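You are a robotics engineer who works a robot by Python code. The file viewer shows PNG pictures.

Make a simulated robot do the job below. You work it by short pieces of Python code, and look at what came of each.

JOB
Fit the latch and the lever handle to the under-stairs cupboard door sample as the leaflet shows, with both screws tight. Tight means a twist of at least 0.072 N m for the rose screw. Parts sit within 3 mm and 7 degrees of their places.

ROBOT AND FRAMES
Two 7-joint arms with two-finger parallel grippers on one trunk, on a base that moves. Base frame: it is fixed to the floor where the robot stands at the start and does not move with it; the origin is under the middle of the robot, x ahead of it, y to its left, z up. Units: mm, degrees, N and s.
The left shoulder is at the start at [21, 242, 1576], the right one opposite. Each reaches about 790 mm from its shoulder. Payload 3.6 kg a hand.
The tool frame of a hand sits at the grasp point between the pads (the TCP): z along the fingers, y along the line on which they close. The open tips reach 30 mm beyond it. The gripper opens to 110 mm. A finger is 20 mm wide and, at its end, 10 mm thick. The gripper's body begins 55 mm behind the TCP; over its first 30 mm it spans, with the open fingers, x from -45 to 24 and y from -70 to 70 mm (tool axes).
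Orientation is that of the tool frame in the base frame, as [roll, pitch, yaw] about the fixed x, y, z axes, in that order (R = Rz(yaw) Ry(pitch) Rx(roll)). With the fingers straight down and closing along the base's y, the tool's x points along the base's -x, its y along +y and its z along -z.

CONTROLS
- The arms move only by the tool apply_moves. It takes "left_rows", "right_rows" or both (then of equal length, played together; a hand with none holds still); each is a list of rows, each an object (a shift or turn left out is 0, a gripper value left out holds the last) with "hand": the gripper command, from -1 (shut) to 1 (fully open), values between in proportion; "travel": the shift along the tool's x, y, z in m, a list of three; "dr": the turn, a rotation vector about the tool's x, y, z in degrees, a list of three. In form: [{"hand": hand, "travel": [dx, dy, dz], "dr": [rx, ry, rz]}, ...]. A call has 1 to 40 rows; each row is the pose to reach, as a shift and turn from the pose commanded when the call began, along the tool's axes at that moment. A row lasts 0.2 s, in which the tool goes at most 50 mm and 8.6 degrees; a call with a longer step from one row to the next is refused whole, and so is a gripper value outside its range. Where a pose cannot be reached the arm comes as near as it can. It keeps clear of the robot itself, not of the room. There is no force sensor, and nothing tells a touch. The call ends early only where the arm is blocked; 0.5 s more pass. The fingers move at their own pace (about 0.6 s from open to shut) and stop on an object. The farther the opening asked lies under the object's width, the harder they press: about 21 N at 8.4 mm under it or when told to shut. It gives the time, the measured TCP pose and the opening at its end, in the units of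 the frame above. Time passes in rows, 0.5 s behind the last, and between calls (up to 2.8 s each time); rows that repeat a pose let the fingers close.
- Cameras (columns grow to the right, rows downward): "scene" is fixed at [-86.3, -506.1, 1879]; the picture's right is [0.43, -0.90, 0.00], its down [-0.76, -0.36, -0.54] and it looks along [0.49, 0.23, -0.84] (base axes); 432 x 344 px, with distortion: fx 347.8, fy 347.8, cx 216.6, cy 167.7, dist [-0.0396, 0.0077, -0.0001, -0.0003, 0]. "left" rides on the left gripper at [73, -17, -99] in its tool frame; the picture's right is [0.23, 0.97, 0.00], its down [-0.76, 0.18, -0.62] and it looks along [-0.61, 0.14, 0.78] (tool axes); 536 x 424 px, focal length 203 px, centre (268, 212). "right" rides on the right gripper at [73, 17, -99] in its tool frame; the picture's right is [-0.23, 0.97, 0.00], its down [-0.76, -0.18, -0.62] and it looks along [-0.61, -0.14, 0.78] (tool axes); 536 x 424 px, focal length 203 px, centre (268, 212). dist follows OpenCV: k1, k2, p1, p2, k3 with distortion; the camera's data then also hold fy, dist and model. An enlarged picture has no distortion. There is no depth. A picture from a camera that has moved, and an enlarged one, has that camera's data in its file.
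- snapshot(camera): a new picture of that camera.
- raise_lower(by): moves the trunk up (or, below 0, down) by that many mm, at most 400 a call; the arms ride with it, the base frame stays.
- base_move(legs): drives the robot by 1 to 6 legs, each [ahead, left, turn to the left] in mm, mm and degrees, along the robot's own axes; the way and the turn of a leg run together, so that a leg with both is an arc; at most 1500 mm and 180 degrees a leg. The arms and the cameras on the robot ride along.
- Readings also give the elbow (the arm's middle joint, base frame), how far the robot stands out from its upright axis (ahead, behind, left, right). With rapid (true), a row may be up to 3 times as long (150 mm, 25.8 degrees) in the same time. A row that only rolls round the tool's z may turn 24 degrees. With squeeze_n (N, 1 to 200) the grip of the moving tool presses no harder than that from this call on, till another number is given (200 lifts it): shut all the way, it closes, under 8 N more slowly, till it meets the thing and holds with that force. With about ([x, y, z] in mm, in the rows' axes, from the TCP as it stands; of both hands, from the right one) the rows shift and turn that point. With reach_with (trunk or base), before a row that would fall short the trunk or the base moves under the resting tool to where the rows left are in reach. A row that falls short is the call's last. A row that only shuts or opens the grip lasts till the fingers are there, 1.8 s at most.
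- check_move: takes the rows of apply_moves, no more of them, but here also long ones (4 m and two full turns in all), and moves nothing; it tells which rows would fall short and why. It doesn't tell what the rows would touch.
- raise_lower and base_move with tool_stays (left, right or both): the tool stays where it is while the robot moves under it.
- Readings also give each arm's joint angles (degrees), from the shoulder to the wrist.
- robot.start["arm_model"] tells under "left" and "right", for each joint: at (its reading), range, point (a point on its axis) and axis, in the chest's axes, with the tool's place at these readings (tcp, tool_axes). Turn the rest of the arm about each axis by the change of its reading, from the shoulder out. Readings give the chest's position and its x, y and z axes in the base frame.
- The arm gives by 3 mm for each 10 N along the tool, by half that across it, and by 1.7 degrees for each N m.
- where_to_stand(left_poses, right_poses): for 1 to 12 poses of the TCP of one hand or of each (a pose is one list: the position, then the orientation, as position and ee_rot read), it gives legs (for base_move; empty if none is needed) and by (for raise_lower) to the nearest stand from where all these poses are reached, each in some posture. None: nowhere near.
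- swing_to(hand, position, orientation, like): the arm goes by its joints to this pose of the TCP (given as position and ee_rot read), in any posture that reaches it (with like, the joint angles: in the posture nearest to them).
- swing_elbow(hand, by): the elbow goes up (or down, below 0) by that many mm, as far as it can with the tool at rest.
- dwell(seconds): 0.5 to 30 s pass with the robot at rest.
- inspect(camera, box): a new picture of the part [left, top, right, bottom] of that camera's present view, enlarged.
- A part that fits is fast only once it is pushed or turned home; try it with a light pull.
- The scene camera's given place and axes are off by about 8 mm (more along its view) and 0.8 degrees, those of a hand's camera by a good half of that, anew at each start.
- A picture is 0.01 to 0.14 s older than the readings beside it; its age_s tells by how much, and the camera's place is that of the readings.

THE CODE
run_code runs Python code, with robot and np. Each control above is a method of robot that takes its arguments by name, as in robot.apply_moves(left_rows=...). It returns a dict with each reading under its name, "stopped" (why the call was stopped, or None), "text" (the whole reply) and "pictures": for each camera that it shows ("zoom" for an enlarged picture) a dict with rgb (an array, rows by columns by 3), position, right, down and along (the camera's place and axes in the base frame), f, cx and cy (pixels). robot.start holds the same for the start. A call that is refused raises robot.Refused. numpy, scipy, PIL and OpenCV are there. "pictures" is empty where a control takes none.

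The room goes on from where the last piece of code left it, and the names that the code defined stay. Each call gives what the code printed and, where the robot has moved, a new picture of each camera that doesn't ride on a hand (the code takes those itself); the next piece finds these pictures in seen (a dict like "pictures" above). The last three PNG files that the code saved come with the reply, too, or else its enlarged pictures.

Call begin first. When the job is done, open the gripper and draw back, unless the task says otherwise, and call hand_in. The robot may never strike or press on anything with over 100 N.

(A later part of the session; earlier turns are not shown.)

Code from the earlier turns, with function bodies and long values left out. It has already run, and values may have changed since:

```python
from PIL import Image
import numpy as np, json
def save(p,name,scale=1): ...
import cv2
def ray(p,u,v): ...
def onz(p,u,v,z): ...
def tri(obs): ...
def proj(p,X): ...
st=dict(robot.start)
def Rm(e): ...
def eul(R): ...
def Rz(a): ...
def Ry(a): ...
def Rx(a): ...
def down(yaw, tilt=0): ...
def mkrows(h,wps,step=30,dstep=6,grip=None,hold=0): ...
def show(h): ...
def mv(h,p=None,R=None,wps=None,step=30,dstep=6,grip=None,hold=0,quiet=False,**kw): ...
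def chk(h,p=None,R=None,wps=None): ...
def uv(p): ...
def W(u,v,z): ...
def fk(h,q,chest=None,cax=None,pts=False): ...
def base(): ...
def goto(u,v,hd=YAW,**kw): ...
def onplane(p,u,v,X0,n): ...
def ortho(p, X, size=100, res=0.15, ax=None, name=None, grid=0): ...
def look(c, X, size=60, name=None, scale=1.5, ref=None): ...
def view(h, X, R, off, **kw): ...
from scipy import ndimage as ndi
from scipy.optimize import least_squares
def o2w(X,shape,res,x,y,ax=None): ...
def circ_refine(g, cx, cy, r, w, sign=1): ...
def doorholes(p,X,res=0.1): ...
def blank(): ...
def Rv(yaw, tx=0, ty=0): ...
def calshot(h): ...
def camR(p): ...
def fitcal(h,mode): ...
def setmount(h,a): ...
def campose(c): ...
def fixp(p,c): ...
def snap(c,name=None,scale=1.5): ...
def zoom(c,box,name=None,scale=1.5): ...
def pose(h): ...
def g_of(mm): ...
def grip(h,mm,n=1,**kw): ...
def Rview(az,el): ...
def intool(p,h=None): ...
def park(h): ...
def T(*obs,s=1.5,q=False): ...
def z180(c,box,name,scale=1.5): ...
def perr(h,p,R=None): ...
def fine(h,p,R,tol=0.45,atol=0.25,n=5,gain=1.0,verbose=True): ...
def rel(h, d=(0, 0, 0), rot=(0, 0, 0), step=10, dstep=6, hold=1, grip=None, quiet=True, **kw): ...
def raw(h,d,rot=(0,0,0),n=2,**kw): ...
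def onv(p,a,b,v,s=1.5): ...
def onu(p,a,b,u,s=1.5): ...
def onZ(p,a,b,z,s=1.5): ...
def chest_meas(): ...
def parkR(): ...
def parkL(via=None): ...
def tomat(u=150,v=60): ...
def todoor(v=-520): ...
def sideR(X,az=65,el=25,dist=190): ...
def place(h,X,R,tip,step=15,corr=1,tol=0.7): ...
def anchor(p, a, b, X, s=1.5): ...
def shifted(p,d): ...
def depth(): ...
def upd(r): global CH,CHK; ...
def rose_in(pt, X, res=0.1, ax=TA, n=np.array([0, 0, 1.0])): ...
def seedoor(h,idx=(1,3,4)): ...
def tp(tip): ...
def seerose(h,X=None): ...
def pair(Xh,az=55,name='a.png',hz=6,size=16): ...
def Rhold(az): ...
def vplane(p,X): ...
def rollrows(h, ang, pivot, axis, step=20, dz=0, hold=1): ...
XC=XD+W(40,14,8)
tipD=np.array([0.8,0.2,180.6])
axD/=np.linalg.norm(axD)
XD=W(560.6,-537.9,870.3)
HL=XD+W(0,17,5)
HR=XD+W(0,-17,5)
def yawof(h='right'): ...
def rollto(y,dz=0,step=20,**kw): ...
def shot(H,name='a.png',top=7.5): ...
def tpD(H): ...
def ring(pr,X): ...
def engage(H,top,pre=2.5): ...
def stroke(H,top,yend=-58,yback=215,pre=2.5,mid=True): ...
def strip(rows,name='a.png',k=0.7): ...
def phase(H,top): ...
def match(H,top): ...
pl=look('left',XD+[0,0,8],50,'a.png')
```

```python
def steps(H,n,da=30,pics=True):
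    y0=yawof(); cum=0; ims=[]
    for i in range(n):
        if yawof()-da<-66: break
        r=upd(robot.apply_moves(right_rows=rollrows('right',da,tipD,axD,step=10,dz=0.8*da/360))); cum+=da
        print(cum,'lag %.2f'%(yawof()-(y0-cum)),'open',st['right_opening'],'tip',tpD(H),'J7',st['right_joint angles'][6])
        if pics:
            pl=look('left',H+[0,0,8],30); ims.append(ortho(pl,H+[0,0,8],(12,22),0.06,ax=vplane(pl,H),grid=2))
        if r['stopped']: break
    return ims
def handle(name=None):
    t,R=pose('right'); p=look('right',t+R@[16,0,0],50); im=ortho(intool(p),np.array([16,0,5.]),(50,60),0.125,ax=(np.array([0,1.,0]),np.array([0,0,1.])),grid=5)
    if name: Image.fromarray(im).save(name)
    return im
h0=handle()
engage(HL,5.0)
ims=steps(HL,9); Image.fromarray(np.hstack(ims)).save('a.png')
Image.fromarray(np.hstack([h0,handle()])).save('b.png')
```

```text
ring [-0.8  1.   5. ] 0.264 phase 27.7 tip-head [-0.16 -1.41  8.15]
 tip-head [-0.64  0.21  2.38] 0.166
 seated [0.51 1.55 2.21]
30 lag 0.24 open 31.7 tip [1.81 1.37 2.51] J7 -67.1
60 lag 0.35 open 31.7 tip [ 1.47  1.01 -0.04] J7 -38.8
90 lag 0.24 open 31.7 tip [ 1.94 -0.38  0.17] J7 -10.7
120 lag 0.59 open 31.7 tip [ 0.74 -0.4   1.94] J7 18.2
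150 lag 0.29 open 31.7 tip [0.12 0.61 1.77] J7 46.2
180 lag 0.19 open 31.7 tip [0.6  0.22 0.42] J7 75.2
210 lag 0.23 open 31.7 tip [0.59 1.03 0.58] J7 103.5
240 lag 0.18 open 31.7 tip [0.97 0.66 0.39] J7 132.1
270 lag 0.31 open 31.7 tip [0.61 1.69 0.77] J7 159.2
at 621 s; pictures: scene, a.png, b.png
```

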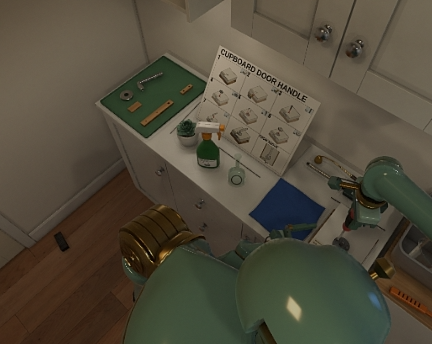

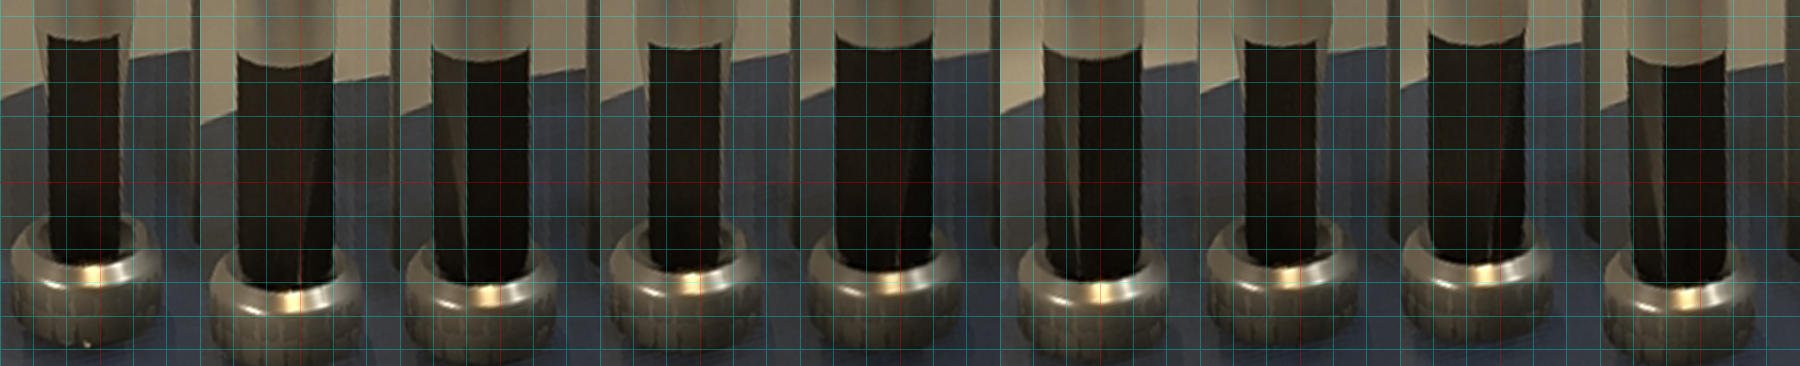

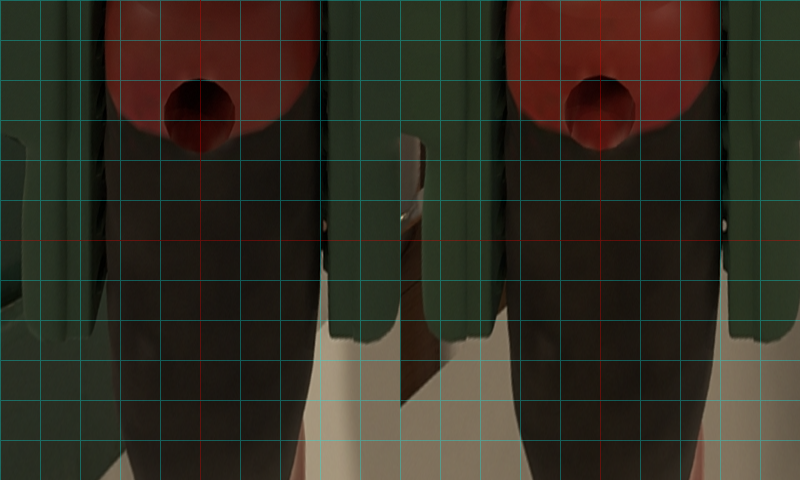

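```python
rel('right',(0,0,17),step=3); rollto(213,step=22)
pl,pr,_=shot(HL,top=4.3); print(phase(HL,4.3))
pl=look('left',XD+[0,0,8],50); ortho(pl,XD+[0,0,5],60,0.075,name='b.png',grid=5);
```

```text
(np.float64(40.88809084991673), np.float64(0.21680250694299116))
at 625 s; pictures: scene, a.png, b.png
```

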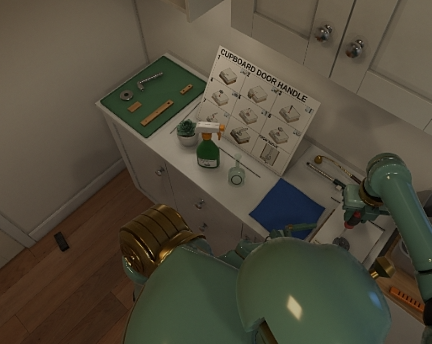

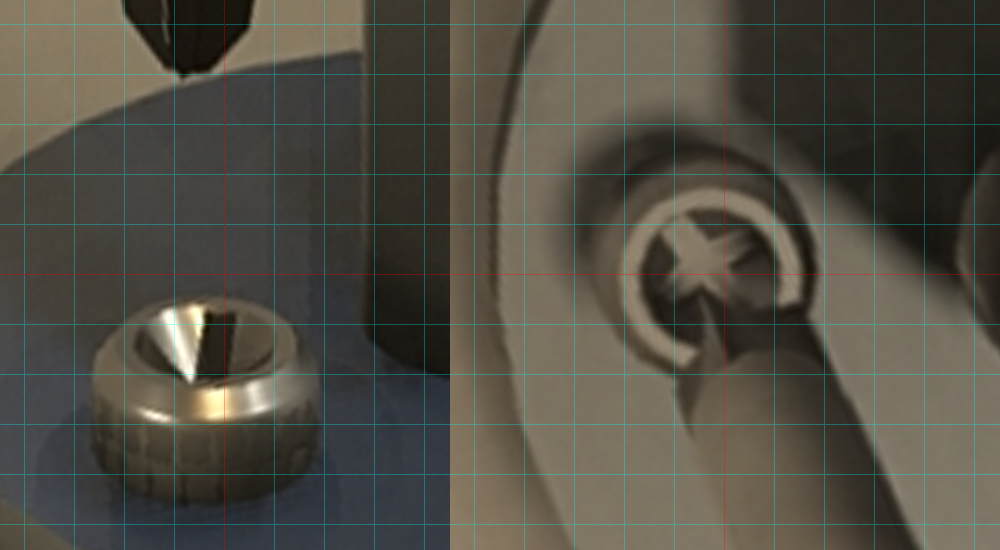

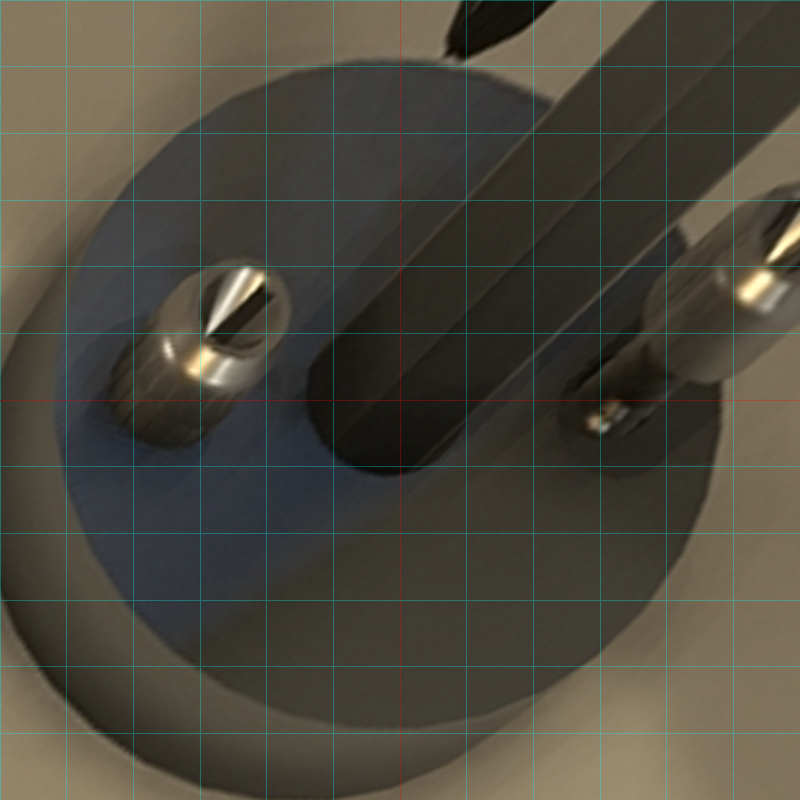

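```python
def holepos():
    t,R=pose('right'); p=look('right',t+R@[16,0,0],50); res=0.05; X=np.array([16,0,-10.5])
    im=ortho(intool(p),X,20,res,ax=(np.array([0,1.,0]),np.array([0,0,1.]))); g=im[...,0].astype(float)
    x,y,r,e=circ_refine(g,200,200,88,30); return np.array([(x-199.5)*res,(y-199.5)*res,r*res])
def steps(H,n,da=15,y0=None,cum=0):
    y0=yawof() if y0 is None else y0; ims=[]
    for i in range(n):
        if yawof()-da<-66: break
        r=upd(robot.apply_moves(right_rows=rollrows('right',da,tipD,axD,step=7.5,dz=0.8*da/360))); cum+=da
        hp=holepos(); lag=yawof()-(y0-cum)
        print(cum,'lag %.2f'%lag,'open',st['right_opening'],'tip',tpD(H),'hole',hp)
        pl=look('left',H+[0,0,8],30); ims.append(ortho(pl,H+[0,0,8],(12,22),0.06,ax=vplane(pl,H),grid=2))
        if r['stopped'] or lag>1.0 or abs(hp[0]-hp0[0])>0.6: print('resistance'); break
    Image.fromarray(np.hstack(ims)).save('a.png')
    return y0,cum
hp0=holepos(); print(hp0)
engage(HL,4.4,pre=3); print(holepos())
y0,cum=steps(HL,8)
```

```text
[ 0.   -0.53  4.45]
 ring [0.1 0.6 4.4] 0.216 phase 41.1 tip-head [ 0.13 -0.49  9.85]
 tip-head [0.03 0.4  2.59] 0.153
 seated [-0.59  0.62  0.45]
[-0.01 -0.49  4.46]
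15 lag 0.19 open 31.7 tip [-0.03  0.8   0.69] hole [-0.04 -0.4   4.46]
30 lag 0.29 open 31.7 tip [0.18 0.72 0.09] hole [-0.06 -0.34  4.45]
45 lag 0.16 open 31.7 tip [0.54 0.35 0.52] hole [-0.07 -0.34  4.46]
60 lag 0.48 open 31.7 tip [-0.34  0.72 -0.  ] hole [-0.07 -0.28  4.47]
75 lag 0.08 open 31.7 tip [-0.19  0.5   0.79] hole [-0.09 -0.32  4.46]
90 lag -0.01 open 31.7 tip [0.23 0.26 0.93] hole [-0.09 -0.33  4.47]
105 lag 0.04 open 31.7 tip [0.23 1.13 1.18] hole [-0.06 -0.37  4.44]
120 lag 0.00 open 31.7 tip [-0.05  1.57  0.69] hole [-0.06 -0.6   4.26]
at 633 s; pictures: scene, a.png
```

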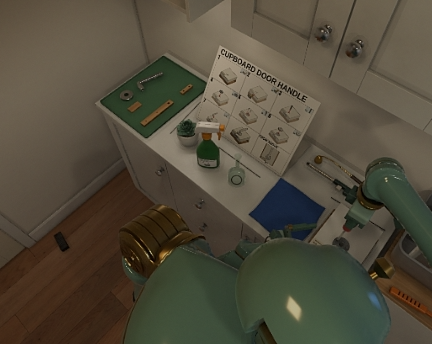

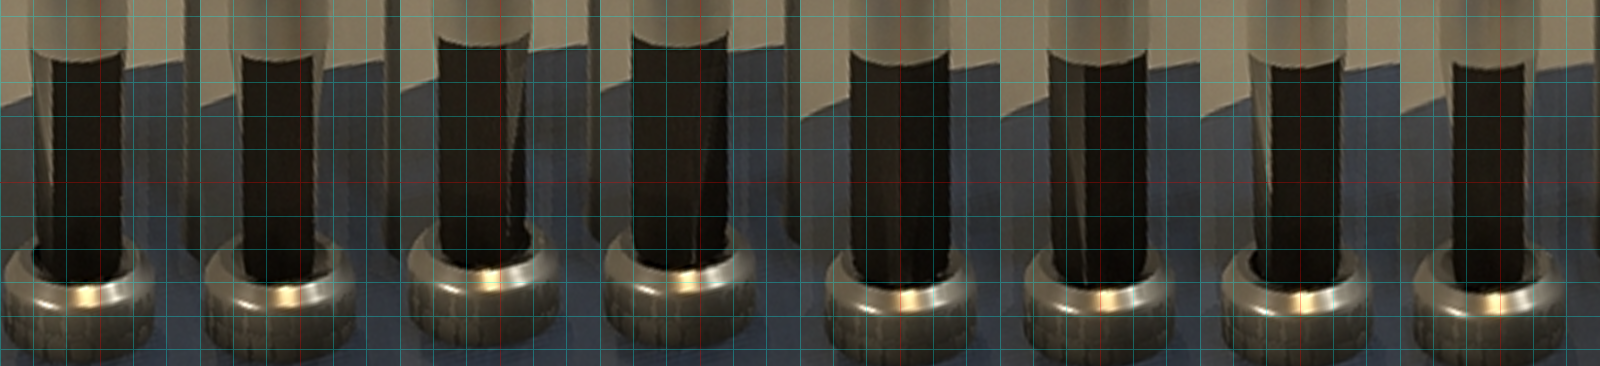

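```python
y0,cum=steps(HL,6,y0=y0,cum=cum)
```

```text
135 lag 0.19 open 31.7 tip [ 0.07  2.01 -0.06] hole [-0.1  -0.47  4.46]
150 lag 0.46 open 31.7 tip [0.07 2.11 0.07] hole [-0.08 -0.62  4.38]
165 lag 0.20 open 31.7 tip [ 0.6   1.34 -0.16] hole [-0.04 -0.63  4.42]
180 lag 0.51 open 31.7 tip [ 0.11  0.97 -0.4 ] hole [-0.05 -0.63  4.42]
195 lag 0.18 open 31.7 tip [1.01 0.87 0.32] hole [-0.05 -0.69  4.38]
210 lag 0.13 open 31.7 tip [0.63 0.78 0.26] hole [-0.08 -0.72  4.36]
at 638 s; pictures: scene, a.png
```

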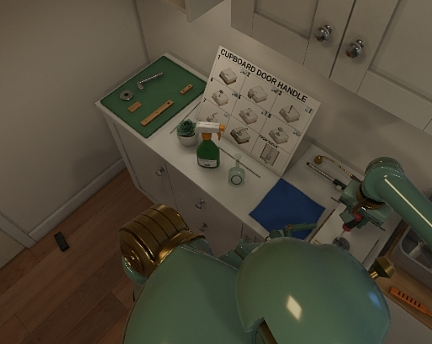

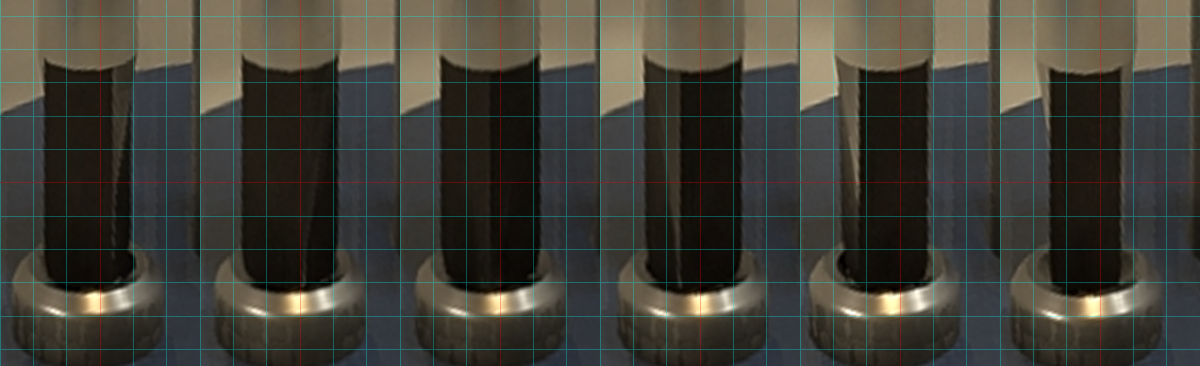

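```python
y0,cum=steps(HL,3,y0=y0,cum=cum); print(yawof())
rel('right',(0,0,20),step=3); rollto(228,step=22)
pl,pr,_=shot(HL,top=3.8,name='c.png'); print(phase(HL,3.8))
pl=look('left',XD+[0,0,8],50); ortho(pl,XD+[0,0,5],60,0.075,name='b.png',grid=5);
```

```text
225 lag 0.28 open 31.7 tip [ 0.77  0.34 -0.53] hole [-0.09 -0.78  4.31]
240 lag -0.03 open 31.7 tip [ 0.66  0.6  -0.08] hole [-0.05 -0.59  4.45]
255 lag 0.25 open 31.7 tip [ 0.48  0.81 -0.43] hole [-0.07 -0.72  4.37]
-41.963984585209445
(np.float64(52.85354669481693), np.float64(0.23024552631294717))
at 646 s; pictures: scene, a.png, c.png, b.png
```

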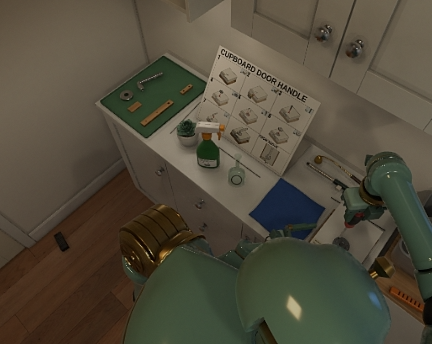

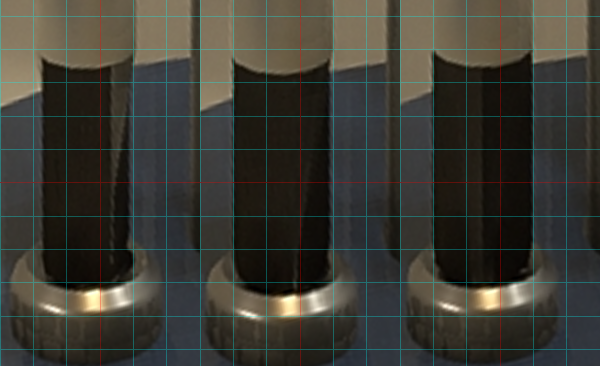

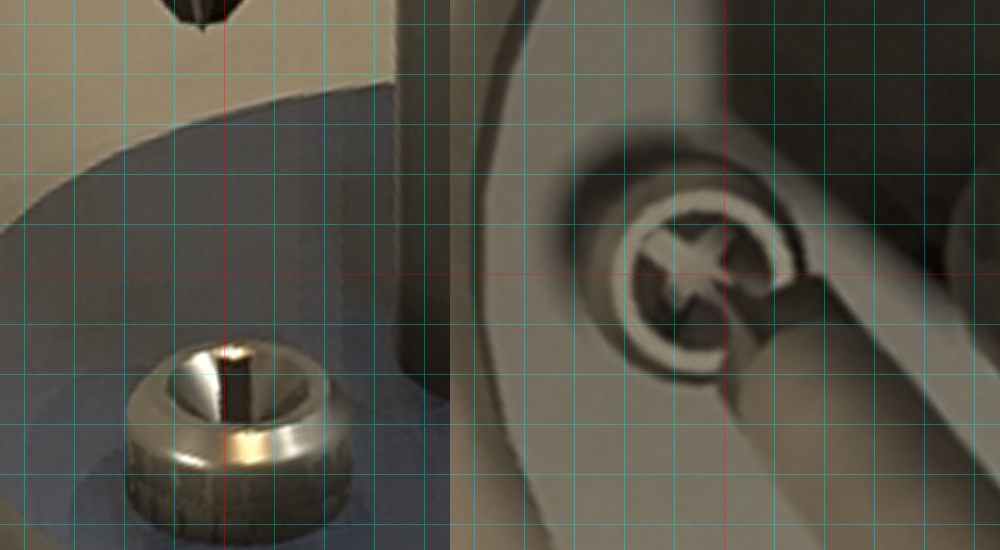

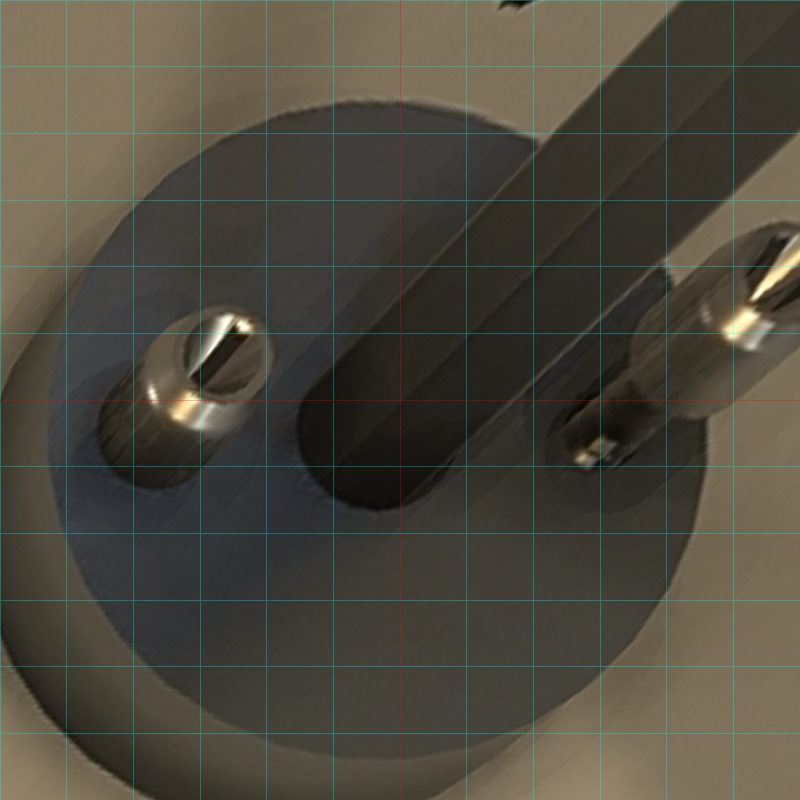

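```python
def rimfit(p):
    X=XD+[0,0,5]
    for it in range(2):
        res=0.1; im=ortho(p,X,64,res); g=ndi.gaussian_filter(im.astype(float),(0.8,0.8,0)); c=(im.shape[0]-1)/2
        # far side: dark plate against the light door
        th=np.radians(np.r_[200:285:1.5,5:35:1.5]); pts=[]
        rr=np.arange(215,290,0.25)
        for a in th:
            v=ndi.map_coordinates(g[...,0],[c+np.sin(a)*rr,c+np.cos(a)*rr],order=1); d=np.gradient(ndi.gaussian_filter1d(v,3)); k=d.argmax()
            pts.append((c+np.cos(a)*rr[k],c+np.sin(a)*rr[k]))
        pts=np.array(pts)
        s=least_squares(lambda a:np.hypot(pts[:,0]-a[0],pts[:,1]-a[1])-250,[c,c],loss='cauchy',f_scale=0.7)
        P=o2w(X,im.shape,res,*s.x); p=shifted(p,X-P)
    return p,np.median(np.abs(s.fun))*res
def headh(H,p=None,name=None):
    p=look('left',XD+[0,0,8],50) if p is None else p
    q,e=rimfit(p); im=ortho(q,H+[0,0,3],(14,14),0.03,ax=vplane(q,H))
    if name: Image.fromarray(im).save(name)
    return im,e
refs=[]
imA,e=headh(HL,pl); print(e)
imB,e=headh(HR,pl); print(e)
def gridded(im,res=0.03,g=1):
    im=im.copy(); ov=im.copy(); c=(im.shape[0]-1)/2
    for k in range(-7,8): y=int(round(c+k*g/res)); cv2.line(ov,(0,y),(im.shape[1],y),(255,0,0) if k==0 else (0,255,255),1)
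    return cv2.addWeighted(im,0.7,ov,0.3,0)
Image.fromarray(np.hstack([gridded(imA),gridded(imB)])).save('a.png')
def dh(im,ref):
    t=ref[235:330,100:370].astype(np.float32).mean(2); m=cv2.matchTemplate(im.astype(np.float32).mean(2),t,cv2.TM_CCOEFF_NORMED); _,sc,_,loc=cv2.minMaxLoc(m)
    return (235-loc[1])*0.03,(loc[0]-100)*0.03,round(sc,2)
print(dh(imB,imA))
```

```text
0.10513497993784426
0.10513497993784426
(4.109999999999999, -0.12, 0.81)
at 646 s; pictures: a.png
```

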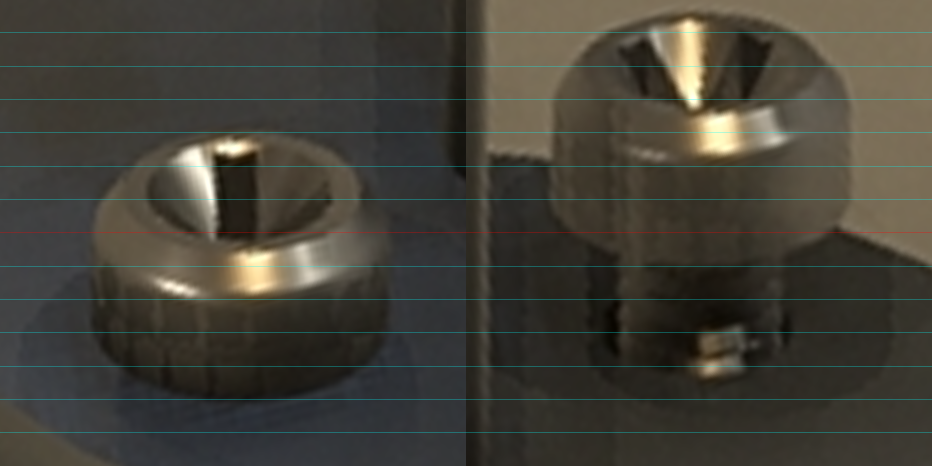

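```python
REF=imA.copy()
def nudge(H,top,da,pre=3,n=None):
    engage(H,top,pre); y0=yawof()
    steps(H,int(da/15))
    rel('right',(0,0,pre+16),step=3)
    if yawof()<60: rollto(yawof()+180,step=22)
    pl,pr,im=shot(H,top=top,name=None); hh,e=headh(H)
    print('driver from',round(y0%90,1),'to',round(yawof()%90,1),'yaw',round(yawof()),'cross',phase(H,top),'dh',dh(hh,REF),e)
    Image.fromarray(np.hstack([im[:466,450:],gridded(hh)])).save('b.png')
rollto(232); nudge(HL,4.2,60)
```

```text
ring [-0.2  1.4  4.2] 0.223 phase 55.6 tip-head [ 1.57  0.33 13.64]
 tip-head [-0.28 -0.96  3.29] 0.184
 seated [0.02 0.61 0.6 ]
15 lag 0.22 open 31.7 tip [-0.43  0.43  0.62] hole [-0.08 -0.52  4.46]
30 lag 0.13 open 31.7 tip [-0.14  0.03  0.08] hole [-0.13 -0.41  4.45]
45 lag 0.31 open 31.7 tip [-0.62  1.79  0.39] hole [-0.12 -0.45  4.45]
60 lag 0.42 open 31.7 tip [0.03 0.52 0.15] hole [-0.13 -0.42  4.45]
driver from 52.3 to 82.4 yaw 172 cross (np.float64(89.0367030836173), np.float64(0.29457648292580635)) dh (-0.18, -0.18, 0.99) 0.0557975200664913
at 654 s; pictures: scene, a.png, b.png
```

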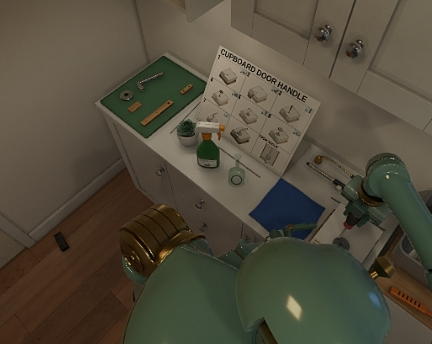

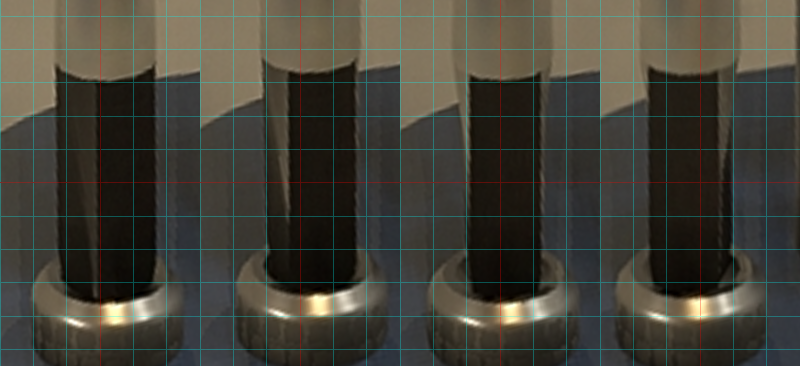

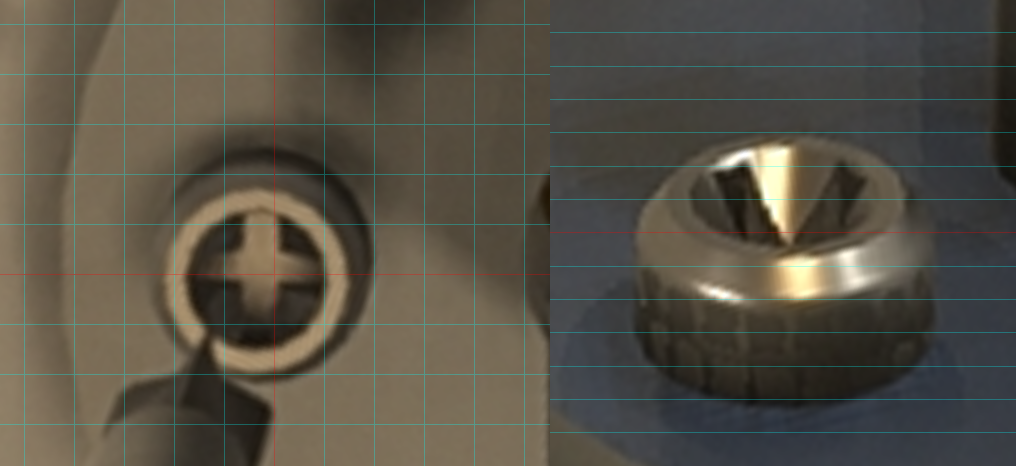

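```python
nudge(HL,4.0,60)
```

```text
ring [-0.1  0.6  4. ] 0.295 phase 89.1 tip-head [-1.16  1.35 11.75]
 tip-head [ 1.15 -1.09  1.33] 0.134
 seated [0.11 0.97 0.07]
15 lag -0.06 open 31.7 tip [-0.78  1.49 -0.06] hole [-0.13 -0.38  4.46]
30 lag 0.03 open 31.7 tip [-0.5   1.51 -0.09] hole [-0.13 -0.38  4.46]
45 lag 0.37 open 31.7 tip [-0.58  1.47  0.13] hole [-0.18 -0.41  4.45]
60 lag 0.22 open 31.7 tip [0.24 0.72 1.38] hole [-0.16 -0.45  4.44]
driver from 82.5 to 22.1 yaw 112 cross (np.float64(22.62143661796232), np.float64(0.2091201408530806)) dh (-0.32999999999999996, -0.21, 0.98) 0.03410443507564764
at 660 s; pictures: scene, a.png, b.png
```

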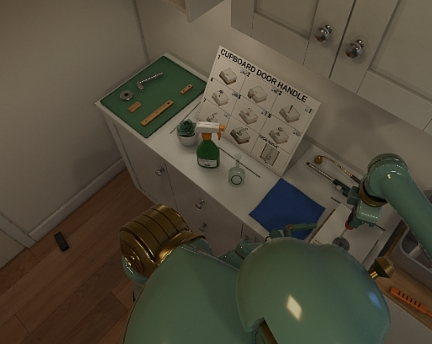

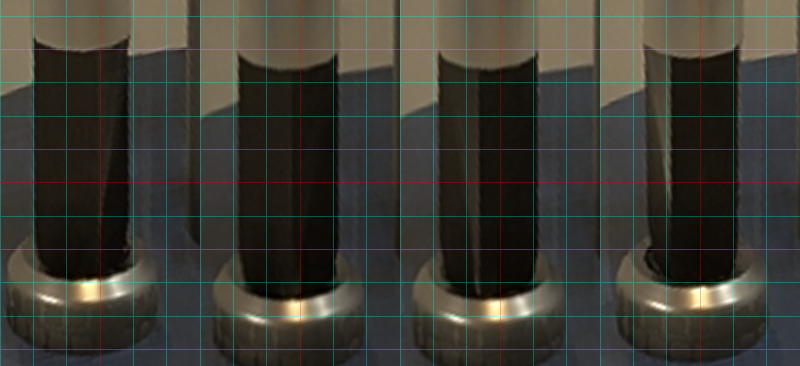

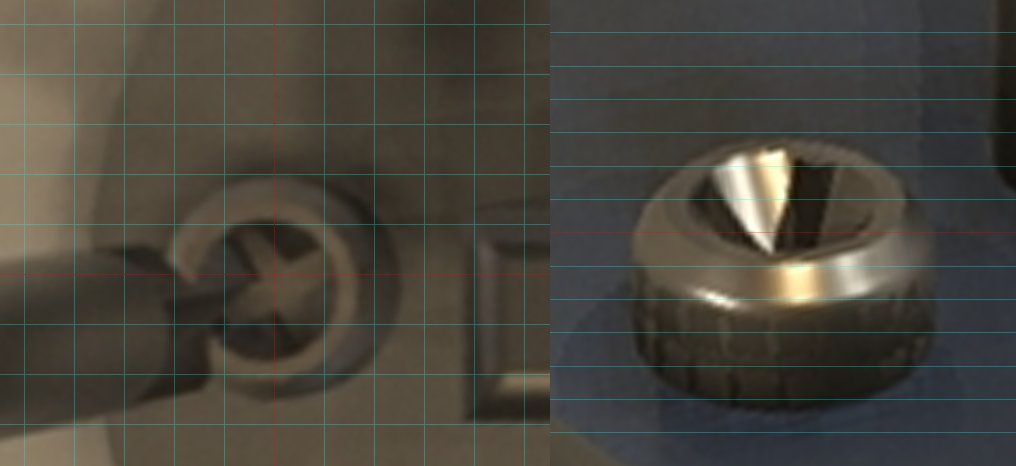

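```python
rollto(yawof()+90,step=22)
nudge(HL,3.9,60)
```

```text
ring [-0.6  1.6  3.9] 0.282 phase 26.6 tip-head [ 0.47  0.33 15.89]
 tip-head [-0.01 -0.49  1.39] 0.134
 seated [0.2  1.08 1.44]
15 lag 0.55 open 31.7 tip [-0.17  1.66  1.43] hole [-0.14 -0.4   4.46]
30 lag 0.29 open 31.7 tip [0.43 1.17 1.52] hole [-0.17 -0.38  4.45]
45 lag 0.72 open 31.7 tip [0.48 0.51 0.58] hole [-0.16 -0.29  4.48]
60 lag 0.75 open 31.7 tip [0.28 0.65 0.13] hole [-0.15 -0.32  4.47]
driver from 22.1 to 52.2 yaw 142 cross (np.float64(54.757718347939445), np.float64(0.27483656044091337)) dh (-0.27, -0.27, 0.99) 0.04236326635709418
at 669 s; pictures: scene, a.png, b.png
```

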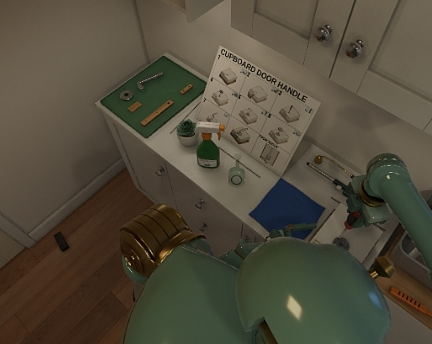

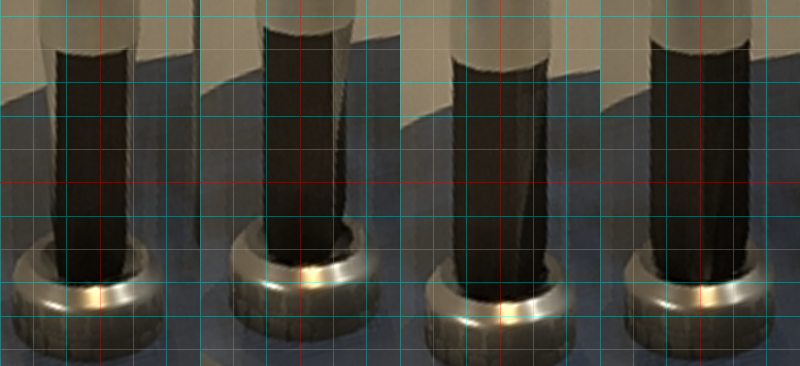

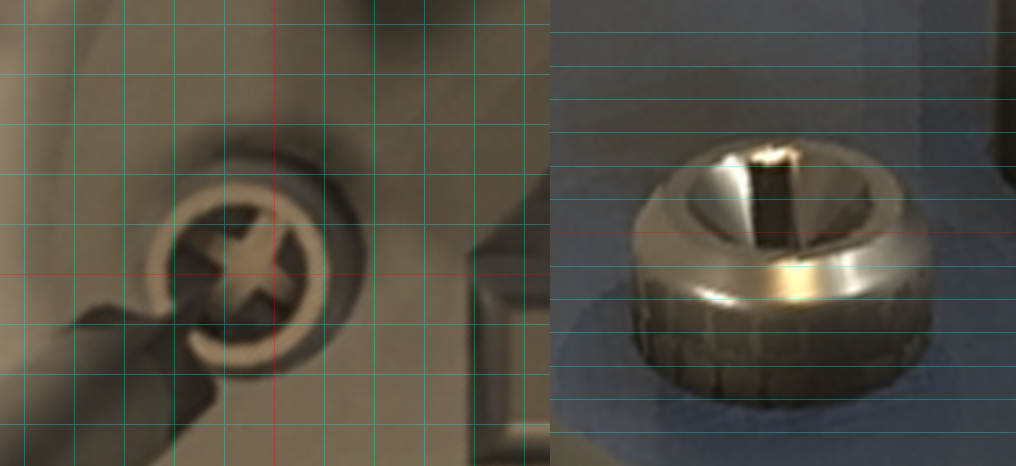

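```python
def shift(im,ref,box):
    x0,y0,x1,y1=box; t=ref[y0:y1,x0:x1].astype(np.float32).mean(2); m=cv2.matchTemplate(im.astype(np.float32).mean(2),t,cv2.TM_CCOEFF_NORMED); _,sc,_,loc=cv2.minMaxLoc(m)
    return np.array([(y0-loc[1])*0.03,(loc[0]-x0)*0.03,sc])
PREF=pl
def heights(p=None):
    p=look('left',XD+[0,0,8],50) if p is None else p
    q,e=rimfit(p); q0,_=rimfit(PREF); out=[]
    for H,dz,box in((HL,3,(100,235,370,330)),(HR,6,(100,130,370,280)),(XD+W(-4,5,5),0,(60,140,400,330))):
        a=ortho(q,H+[0,0,dz],(14,14),0.03,ax=vplane(q0,H)); b=ortho(q0,H+[0,0,dz],(14,14),0.03,ax=vplane(q0,H)); out.append(shift(a,b,box))
    print('L',out[0],'R',out[1],'spindle foot',out[2]); return p
pn=heights(); save(pn,'a.png',1.5)
```

```text
L [-0.27 -0.27  0.99] R [0.03 0.03 0.95] spindle foot [-0.27 -0.03  0.99]
at 669 s; pictures: a.png
```

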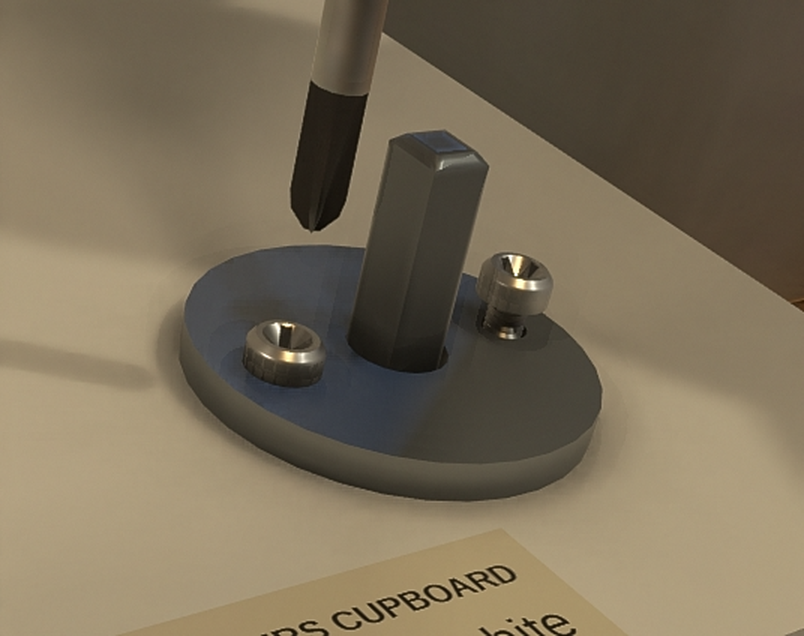

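```python
rollto(yawof()+90,step=22)
engage(HL,3.9,pre=1.5)
r=upd(robot.apply_moves(right_rows=[{'hand':-1}]*3,squeeze_n=7)); print(st['right_opening'])
hp0=holepos(); print(hp0)
y0,cum=steps(HL,4,da=7.5)
```

```text
ring [-0.3  1.4  3.9] 0.282 phase 58.6 tip-head [-0.59 -0.26 11.4 ]
 tip-head [-1.41 -0.72  2.57] 0.196
 seated [0.34 1.94 1.  ]
31.2
[-0.16  0.01  4.48]
7.5 lag 0.54 open 32.5 tip [1.54 3.18 0.72] hole [-1.39  0.08  4.23]
resistance
at 673 s; pictures: scene, a.png
```

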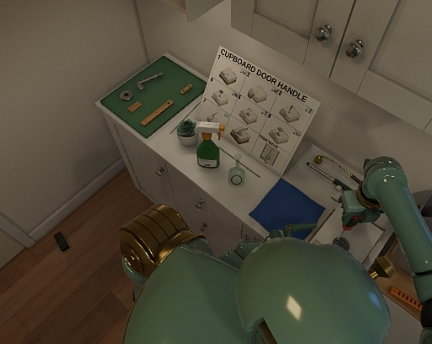

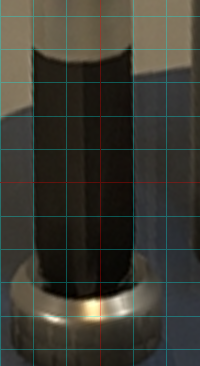

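```python
hA=handle()
y0,cum=steps(HL,1,da=7.5,y0=y0,cum=cum)
Image.fromarray(np.hstack([h0,hA,handle()])).save('b.png')
```

```text
15.0 lag 0.09 open 32.5 tip [2.66 2.2  0.93] hole [-1.23  0.05  4.39]
resistance
at 674 s; pictures: scene, a.png, b.png
```

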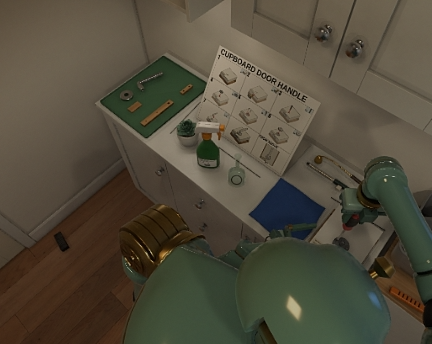

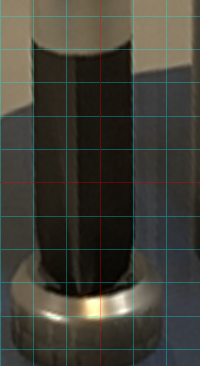

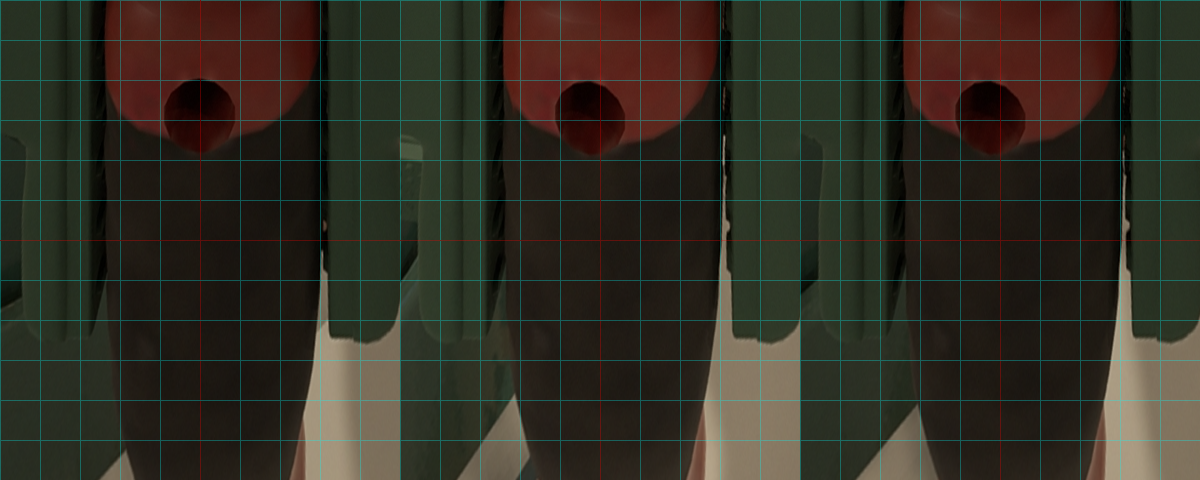

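```python
hp0=holepos()
y0,cum=steps(HL,6,da=7.5,y0=y0,cum=cum)
```

```text
22.5 lag 0.12 open 32.5 tip [1.11 2.43 0.53] hole [-1.44 -0.5   4.13]
30.0 lag -0.03 open 32.3 tip [1.42 1.78 0.76] hole [-1.37 -0.59  4.13]
37.5 lag 0.16 open 32.3 tip [0.67 2.   0.34] hole [-0.64 -0.12  3.94]
resistance
at 676 s; pictures: scene, a.png
```

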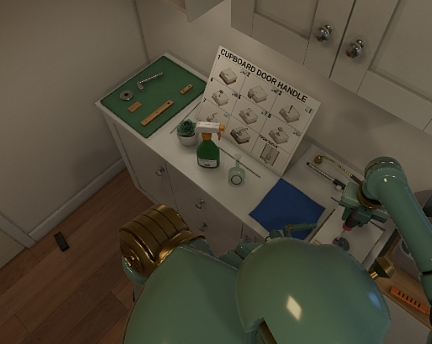

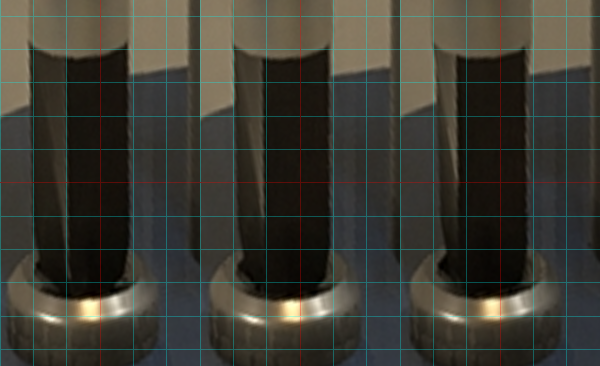

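```python
r=upd(robot.apply_moves(right_rows=[{'hand':-1}]*3,squeeze_n=200)); print(st['right_opening'],holepos())
rel('right',(0,0,19),step=3)
pl,pr,im=shot(HL,top=3.8,name=None); print(yawof(),phase(HL,3.8))
pn=heights(); hh,e=headh(HL,pn)
Image.fromarray(np.hstack([im[:466,450:],gridded(hh)])).save('b.png')
```

```text
31.9 [-1.23 -0.38  4.24]
194.72800061008732 (np.float64(61.74205183771636), np.float64(0.2995426986771236))
L [-0.12 -0.27  0.99] R [ 0.12 -0.15  0.96] spindle foot [-0.15 -0.15  0.99]
at 678 s; pictures: scene, b.png
```

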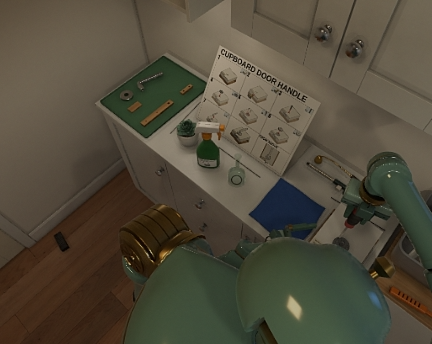

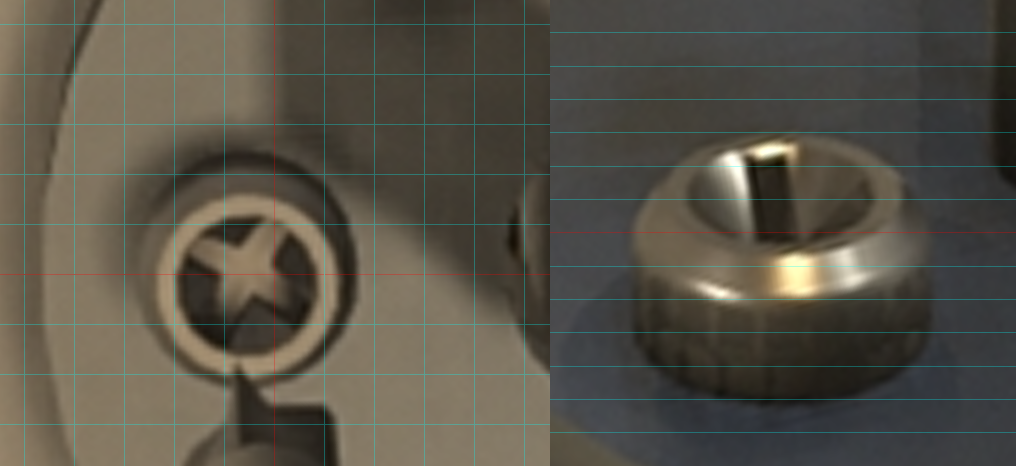

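```python
def fsteps(H,n,da=3,y0=None,cum=0,pics=True):
    y0=yawof() if y0 is None else y0; ims=[]
    for i in range(n):
        r=upd(robot.apply_moves(right_rows=rollrows('right',da,tipD,axD,step=3))); cum+=da
        hp=holepos(); lag=yawof()-(y0-cum)
        t,R=pose('right'); yr=np.degrees(np.arctan2(*uv(-Rm(st['right_ee_rot'])[:,0])[[1,0]])); lag2=(yr-(y0-cum)+180)%360-180
        print(cum,'lag %.2f %.2f'%(lag,lag2),'open',st['right_opening'],'tip',tpD(H),'hole',hp)
        if pics: pl=look('left',H+[0,0,8],30); ims.append(ortho(pl,H+[0,0,8],(12,22),0.06,ax=vplane(pl,H),grid=2))
        if r['stopped']: break
    if pics: Image.fromarray(np.hstack(ims)).save('a.png')
    return y0,cum
rollto(252,step=22); rollto(249)
y0,cum=fsteps(HL,3,pics=False)
engage(HL,3.9,pre=5.5); print(yawof()-(y0-cum),holepos())
y0,cum=fsteps(HL,5,y0=y0,cum=cum)
```

```text
3 lag -0.06 0.01 open 31.9 tip [ 1.51  1.32 18.71] hole [-1.04 -0.01  4.38]
6 lag -0.04 0.01 open 31.9 tip [ 0.82  2.42 18.02] hole [-1.28 -0.61  4.2 ]
9 lag -0.14 -0.09 open 31.9 tip [ 1.69  1.36 17.9 ] hole [-1.37  0.08  4.7 ]
 ring [0.1 0.9 3.9] 0.284 phase 51.7 tip-head [ 1.59  0.46 14.  ]
 tip-head [-0.97 -0.98  2.53] 0.222
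 seated [ 1.15  1.44 -0.99]
-0.10681091959003197 [-1.26 -0.2   4.63]
12 lag -0.35 -0.39 open 32.4 tip [ 0.6   1.81 -0.82] hole [-1.01 -0.12  4.39]
15 lag -0.16 -0.09 open 32.4 tip [ 1.01  2.01 -0.43] hole [-0.98 -0.18  4.4 ]
18 lag -0.00 0.01 open 32.4 tip [ 1.54  1.71 -0.44] hole [-1.03 -0.58  4.36]
21 lag 0.44 0.31 open 32.4 tip [ 0.28  2.49 -0.78] hole [-1.22 -0.59  4.22]
24 lag 0.86 0.81 open 32.4 tip [ 1.72  2.56 -0.45] hole [-1.15 -0.57  4.24]
at 686 s; pictures: scene, a.png
```

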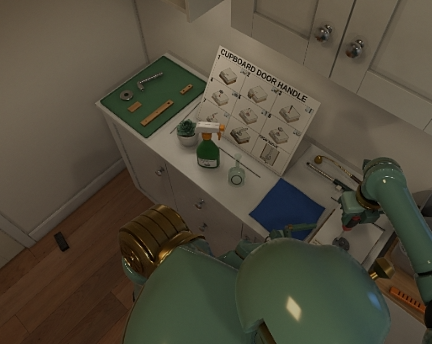

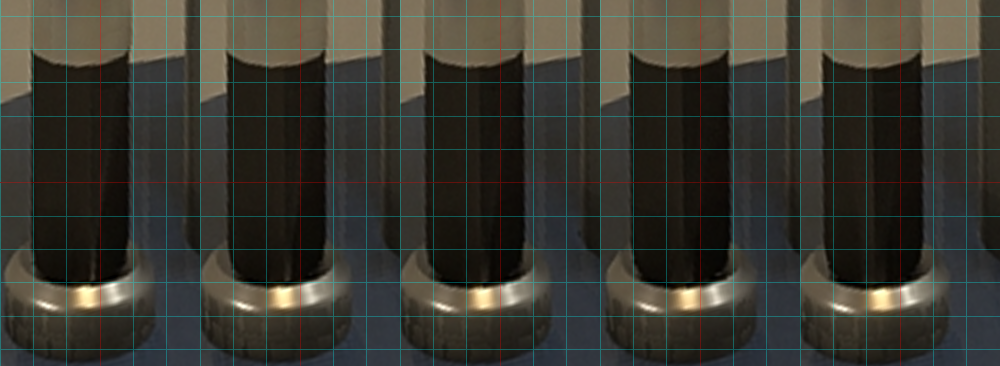

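```python
raw('right',(0,0,9)); print('lag after unloading',yawof()-(y0-cum))
raw('right',(0,0,14)); print('lag',yawof()-(y0-cum),st['right_opening'],holepos())
pl,pr,im=shot(HL,top=3.8,name=None); print(yawof(),phase(HL,3.8))
pn=heights(); hh,e=headh(HL,pn)
Image.fromarray(np.hstack([im[:466,450:],gridded(hh)])).save('b.png')
```

```text
lag after unloading -0.012859615809958314
lag -0.26997720621207577 32.4 [-1.26 -0.78  4.16]
225.11598390735097 (np.float64(57.57164573407323), np.float64(0.2784928708371012))
L [-0.06 -0.48  0.99] R [0.   0.   0.96] spindle foot [-0.18  0.03  0.98]
at 688 s; pictures: scene, b.png
```

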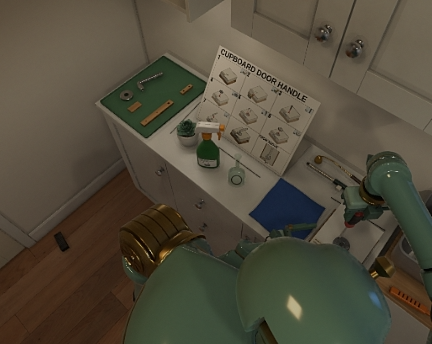

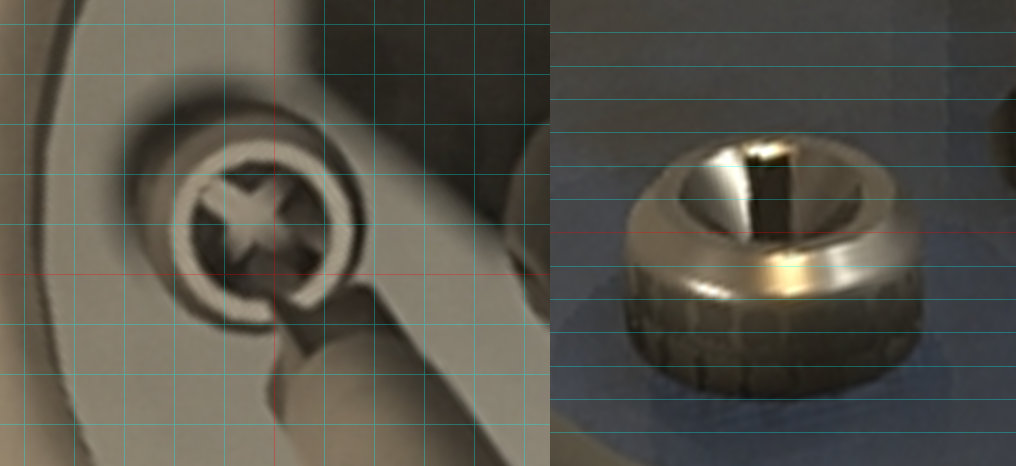

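```python
def tipx(p,X):
    res=0.05; im=ortho(p,X+[0,0,8],(16,24),res,ax=vplane(p,X)); g=im.astype(float).mean(2)
    m=g<45; rows=np.where(m.sum(1)>40)[0]; band=m[rows[-1]-140:rows[-1]-60]
    xs=[(np.where(r)[0][[0,-1]]).mean() for r in band if r.any()]
    low=np.where(m.sum(1)>3)[0][-1]
    return (np.median(xs)-(im.shape[1]-1)/2)*res,8-(low-(im.shape[0]-1)/2)*res,im
def runout():
    global tipD,axD
    t,R=pose('right'); mv('right',t+[0,0,max(0,40-tpD(XD)[2])],R,quiet=True)
    y=yawof(); place('right',XC+[0,0,35],Rv(y),tipD,corr=0); place('right',XC,Rv(y),tipD,step=10,corr=0)
    A=[];b=[];ims=[];zs=[]
    for y in (230,140,50,-40,95,185):
        rollto(y,step=22); t,R=pose('right'); X=t+R@[0,0,180.6]; p=look('left',XC+[0,0,10],50); dx,dz,im=tipx(p,X); ex=vplane(p,X)[0]
        A.append([R[:,0]@ex,R[:,1]@ex,1]); b.append(dx); zs.append(dz); ims.append(im)
    s=np.linalg.lstsq(np.array(A),np.array(b),rcond=None)[0]; print('runout',s,'res',np.array(A)@s-b,'dz',np.array(zs))
    Image.fromarray(np.hstack(ims)).resize((1152,288)).save('a.png')
    tipD=np.array([s[0],s[1],180.6-np.mean(zs)]); axD=tipD/np.linalg.norm(tipD)
runout(); print(tipD)
```

```text
tip err [-1.49 -1.18 -0.55] rot err [-0.18  0.18 -0.03]
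tip err [0.6  0.99 0.03] rot err [ 0.18 -0.24 -0.06]
runout [0.3  0.78 0.09] res [ 0.39  0.07  0.02 -0.16  0.1  -0.42] dz [1.57 1.07 0.52 0.52 0.72 1.38]
[  0.3    0.78 179.63]
at 700 s; pictures: scene, a.png
```

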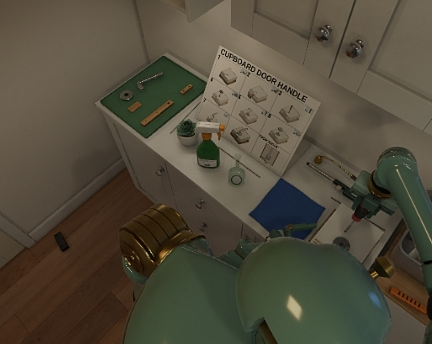

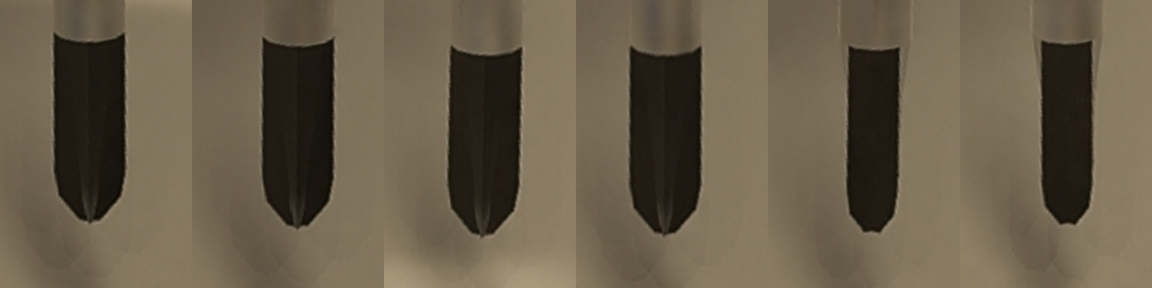

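```python
place('right',XC+[0,0,35],Rv(178),tipD,corr=0)
place('right',HR+W(0,-3,38),Rv(178),tipD,corr=0)
place('right',HR+[0,0,18],Rv(178),tipD,step=6,corr=1)
print(phase(HR,8.0))
strip([stroke(HR,8.0,yend=-62,yback=208,pre=3)]); pn=heights()
```

```text
tip err [ 1.62 -0.92  1.63] rot err [-0.2  -0.3   0.43]
tip err [-1.92  2.01 -0.31] rot err [-0.01  0.26 -0.14]
tip err [ 0.38 -0.95  0.49] rot err [ 0.28 -0.14 -0.09]
(np.float64(0.28311166074081745), np.float64(0.28423549501484446))
 ring [1.2 0.6 8. ] 0.284 phase 0.2 tip-head [-0.82 -1.55 10.49]
 tip-head [-1.7   0.24  0.67] 0.196
 seated [ 1.61 -0.11  3.91]
 end -61.8 [0.9  0.41 3.09]
L [-0.18 -0.48  0.99] R [-0.6  -0.33  0.78] spindle foot [-0.27  0.15  0.98]
at 714 s; pictures: scene, a.png
```

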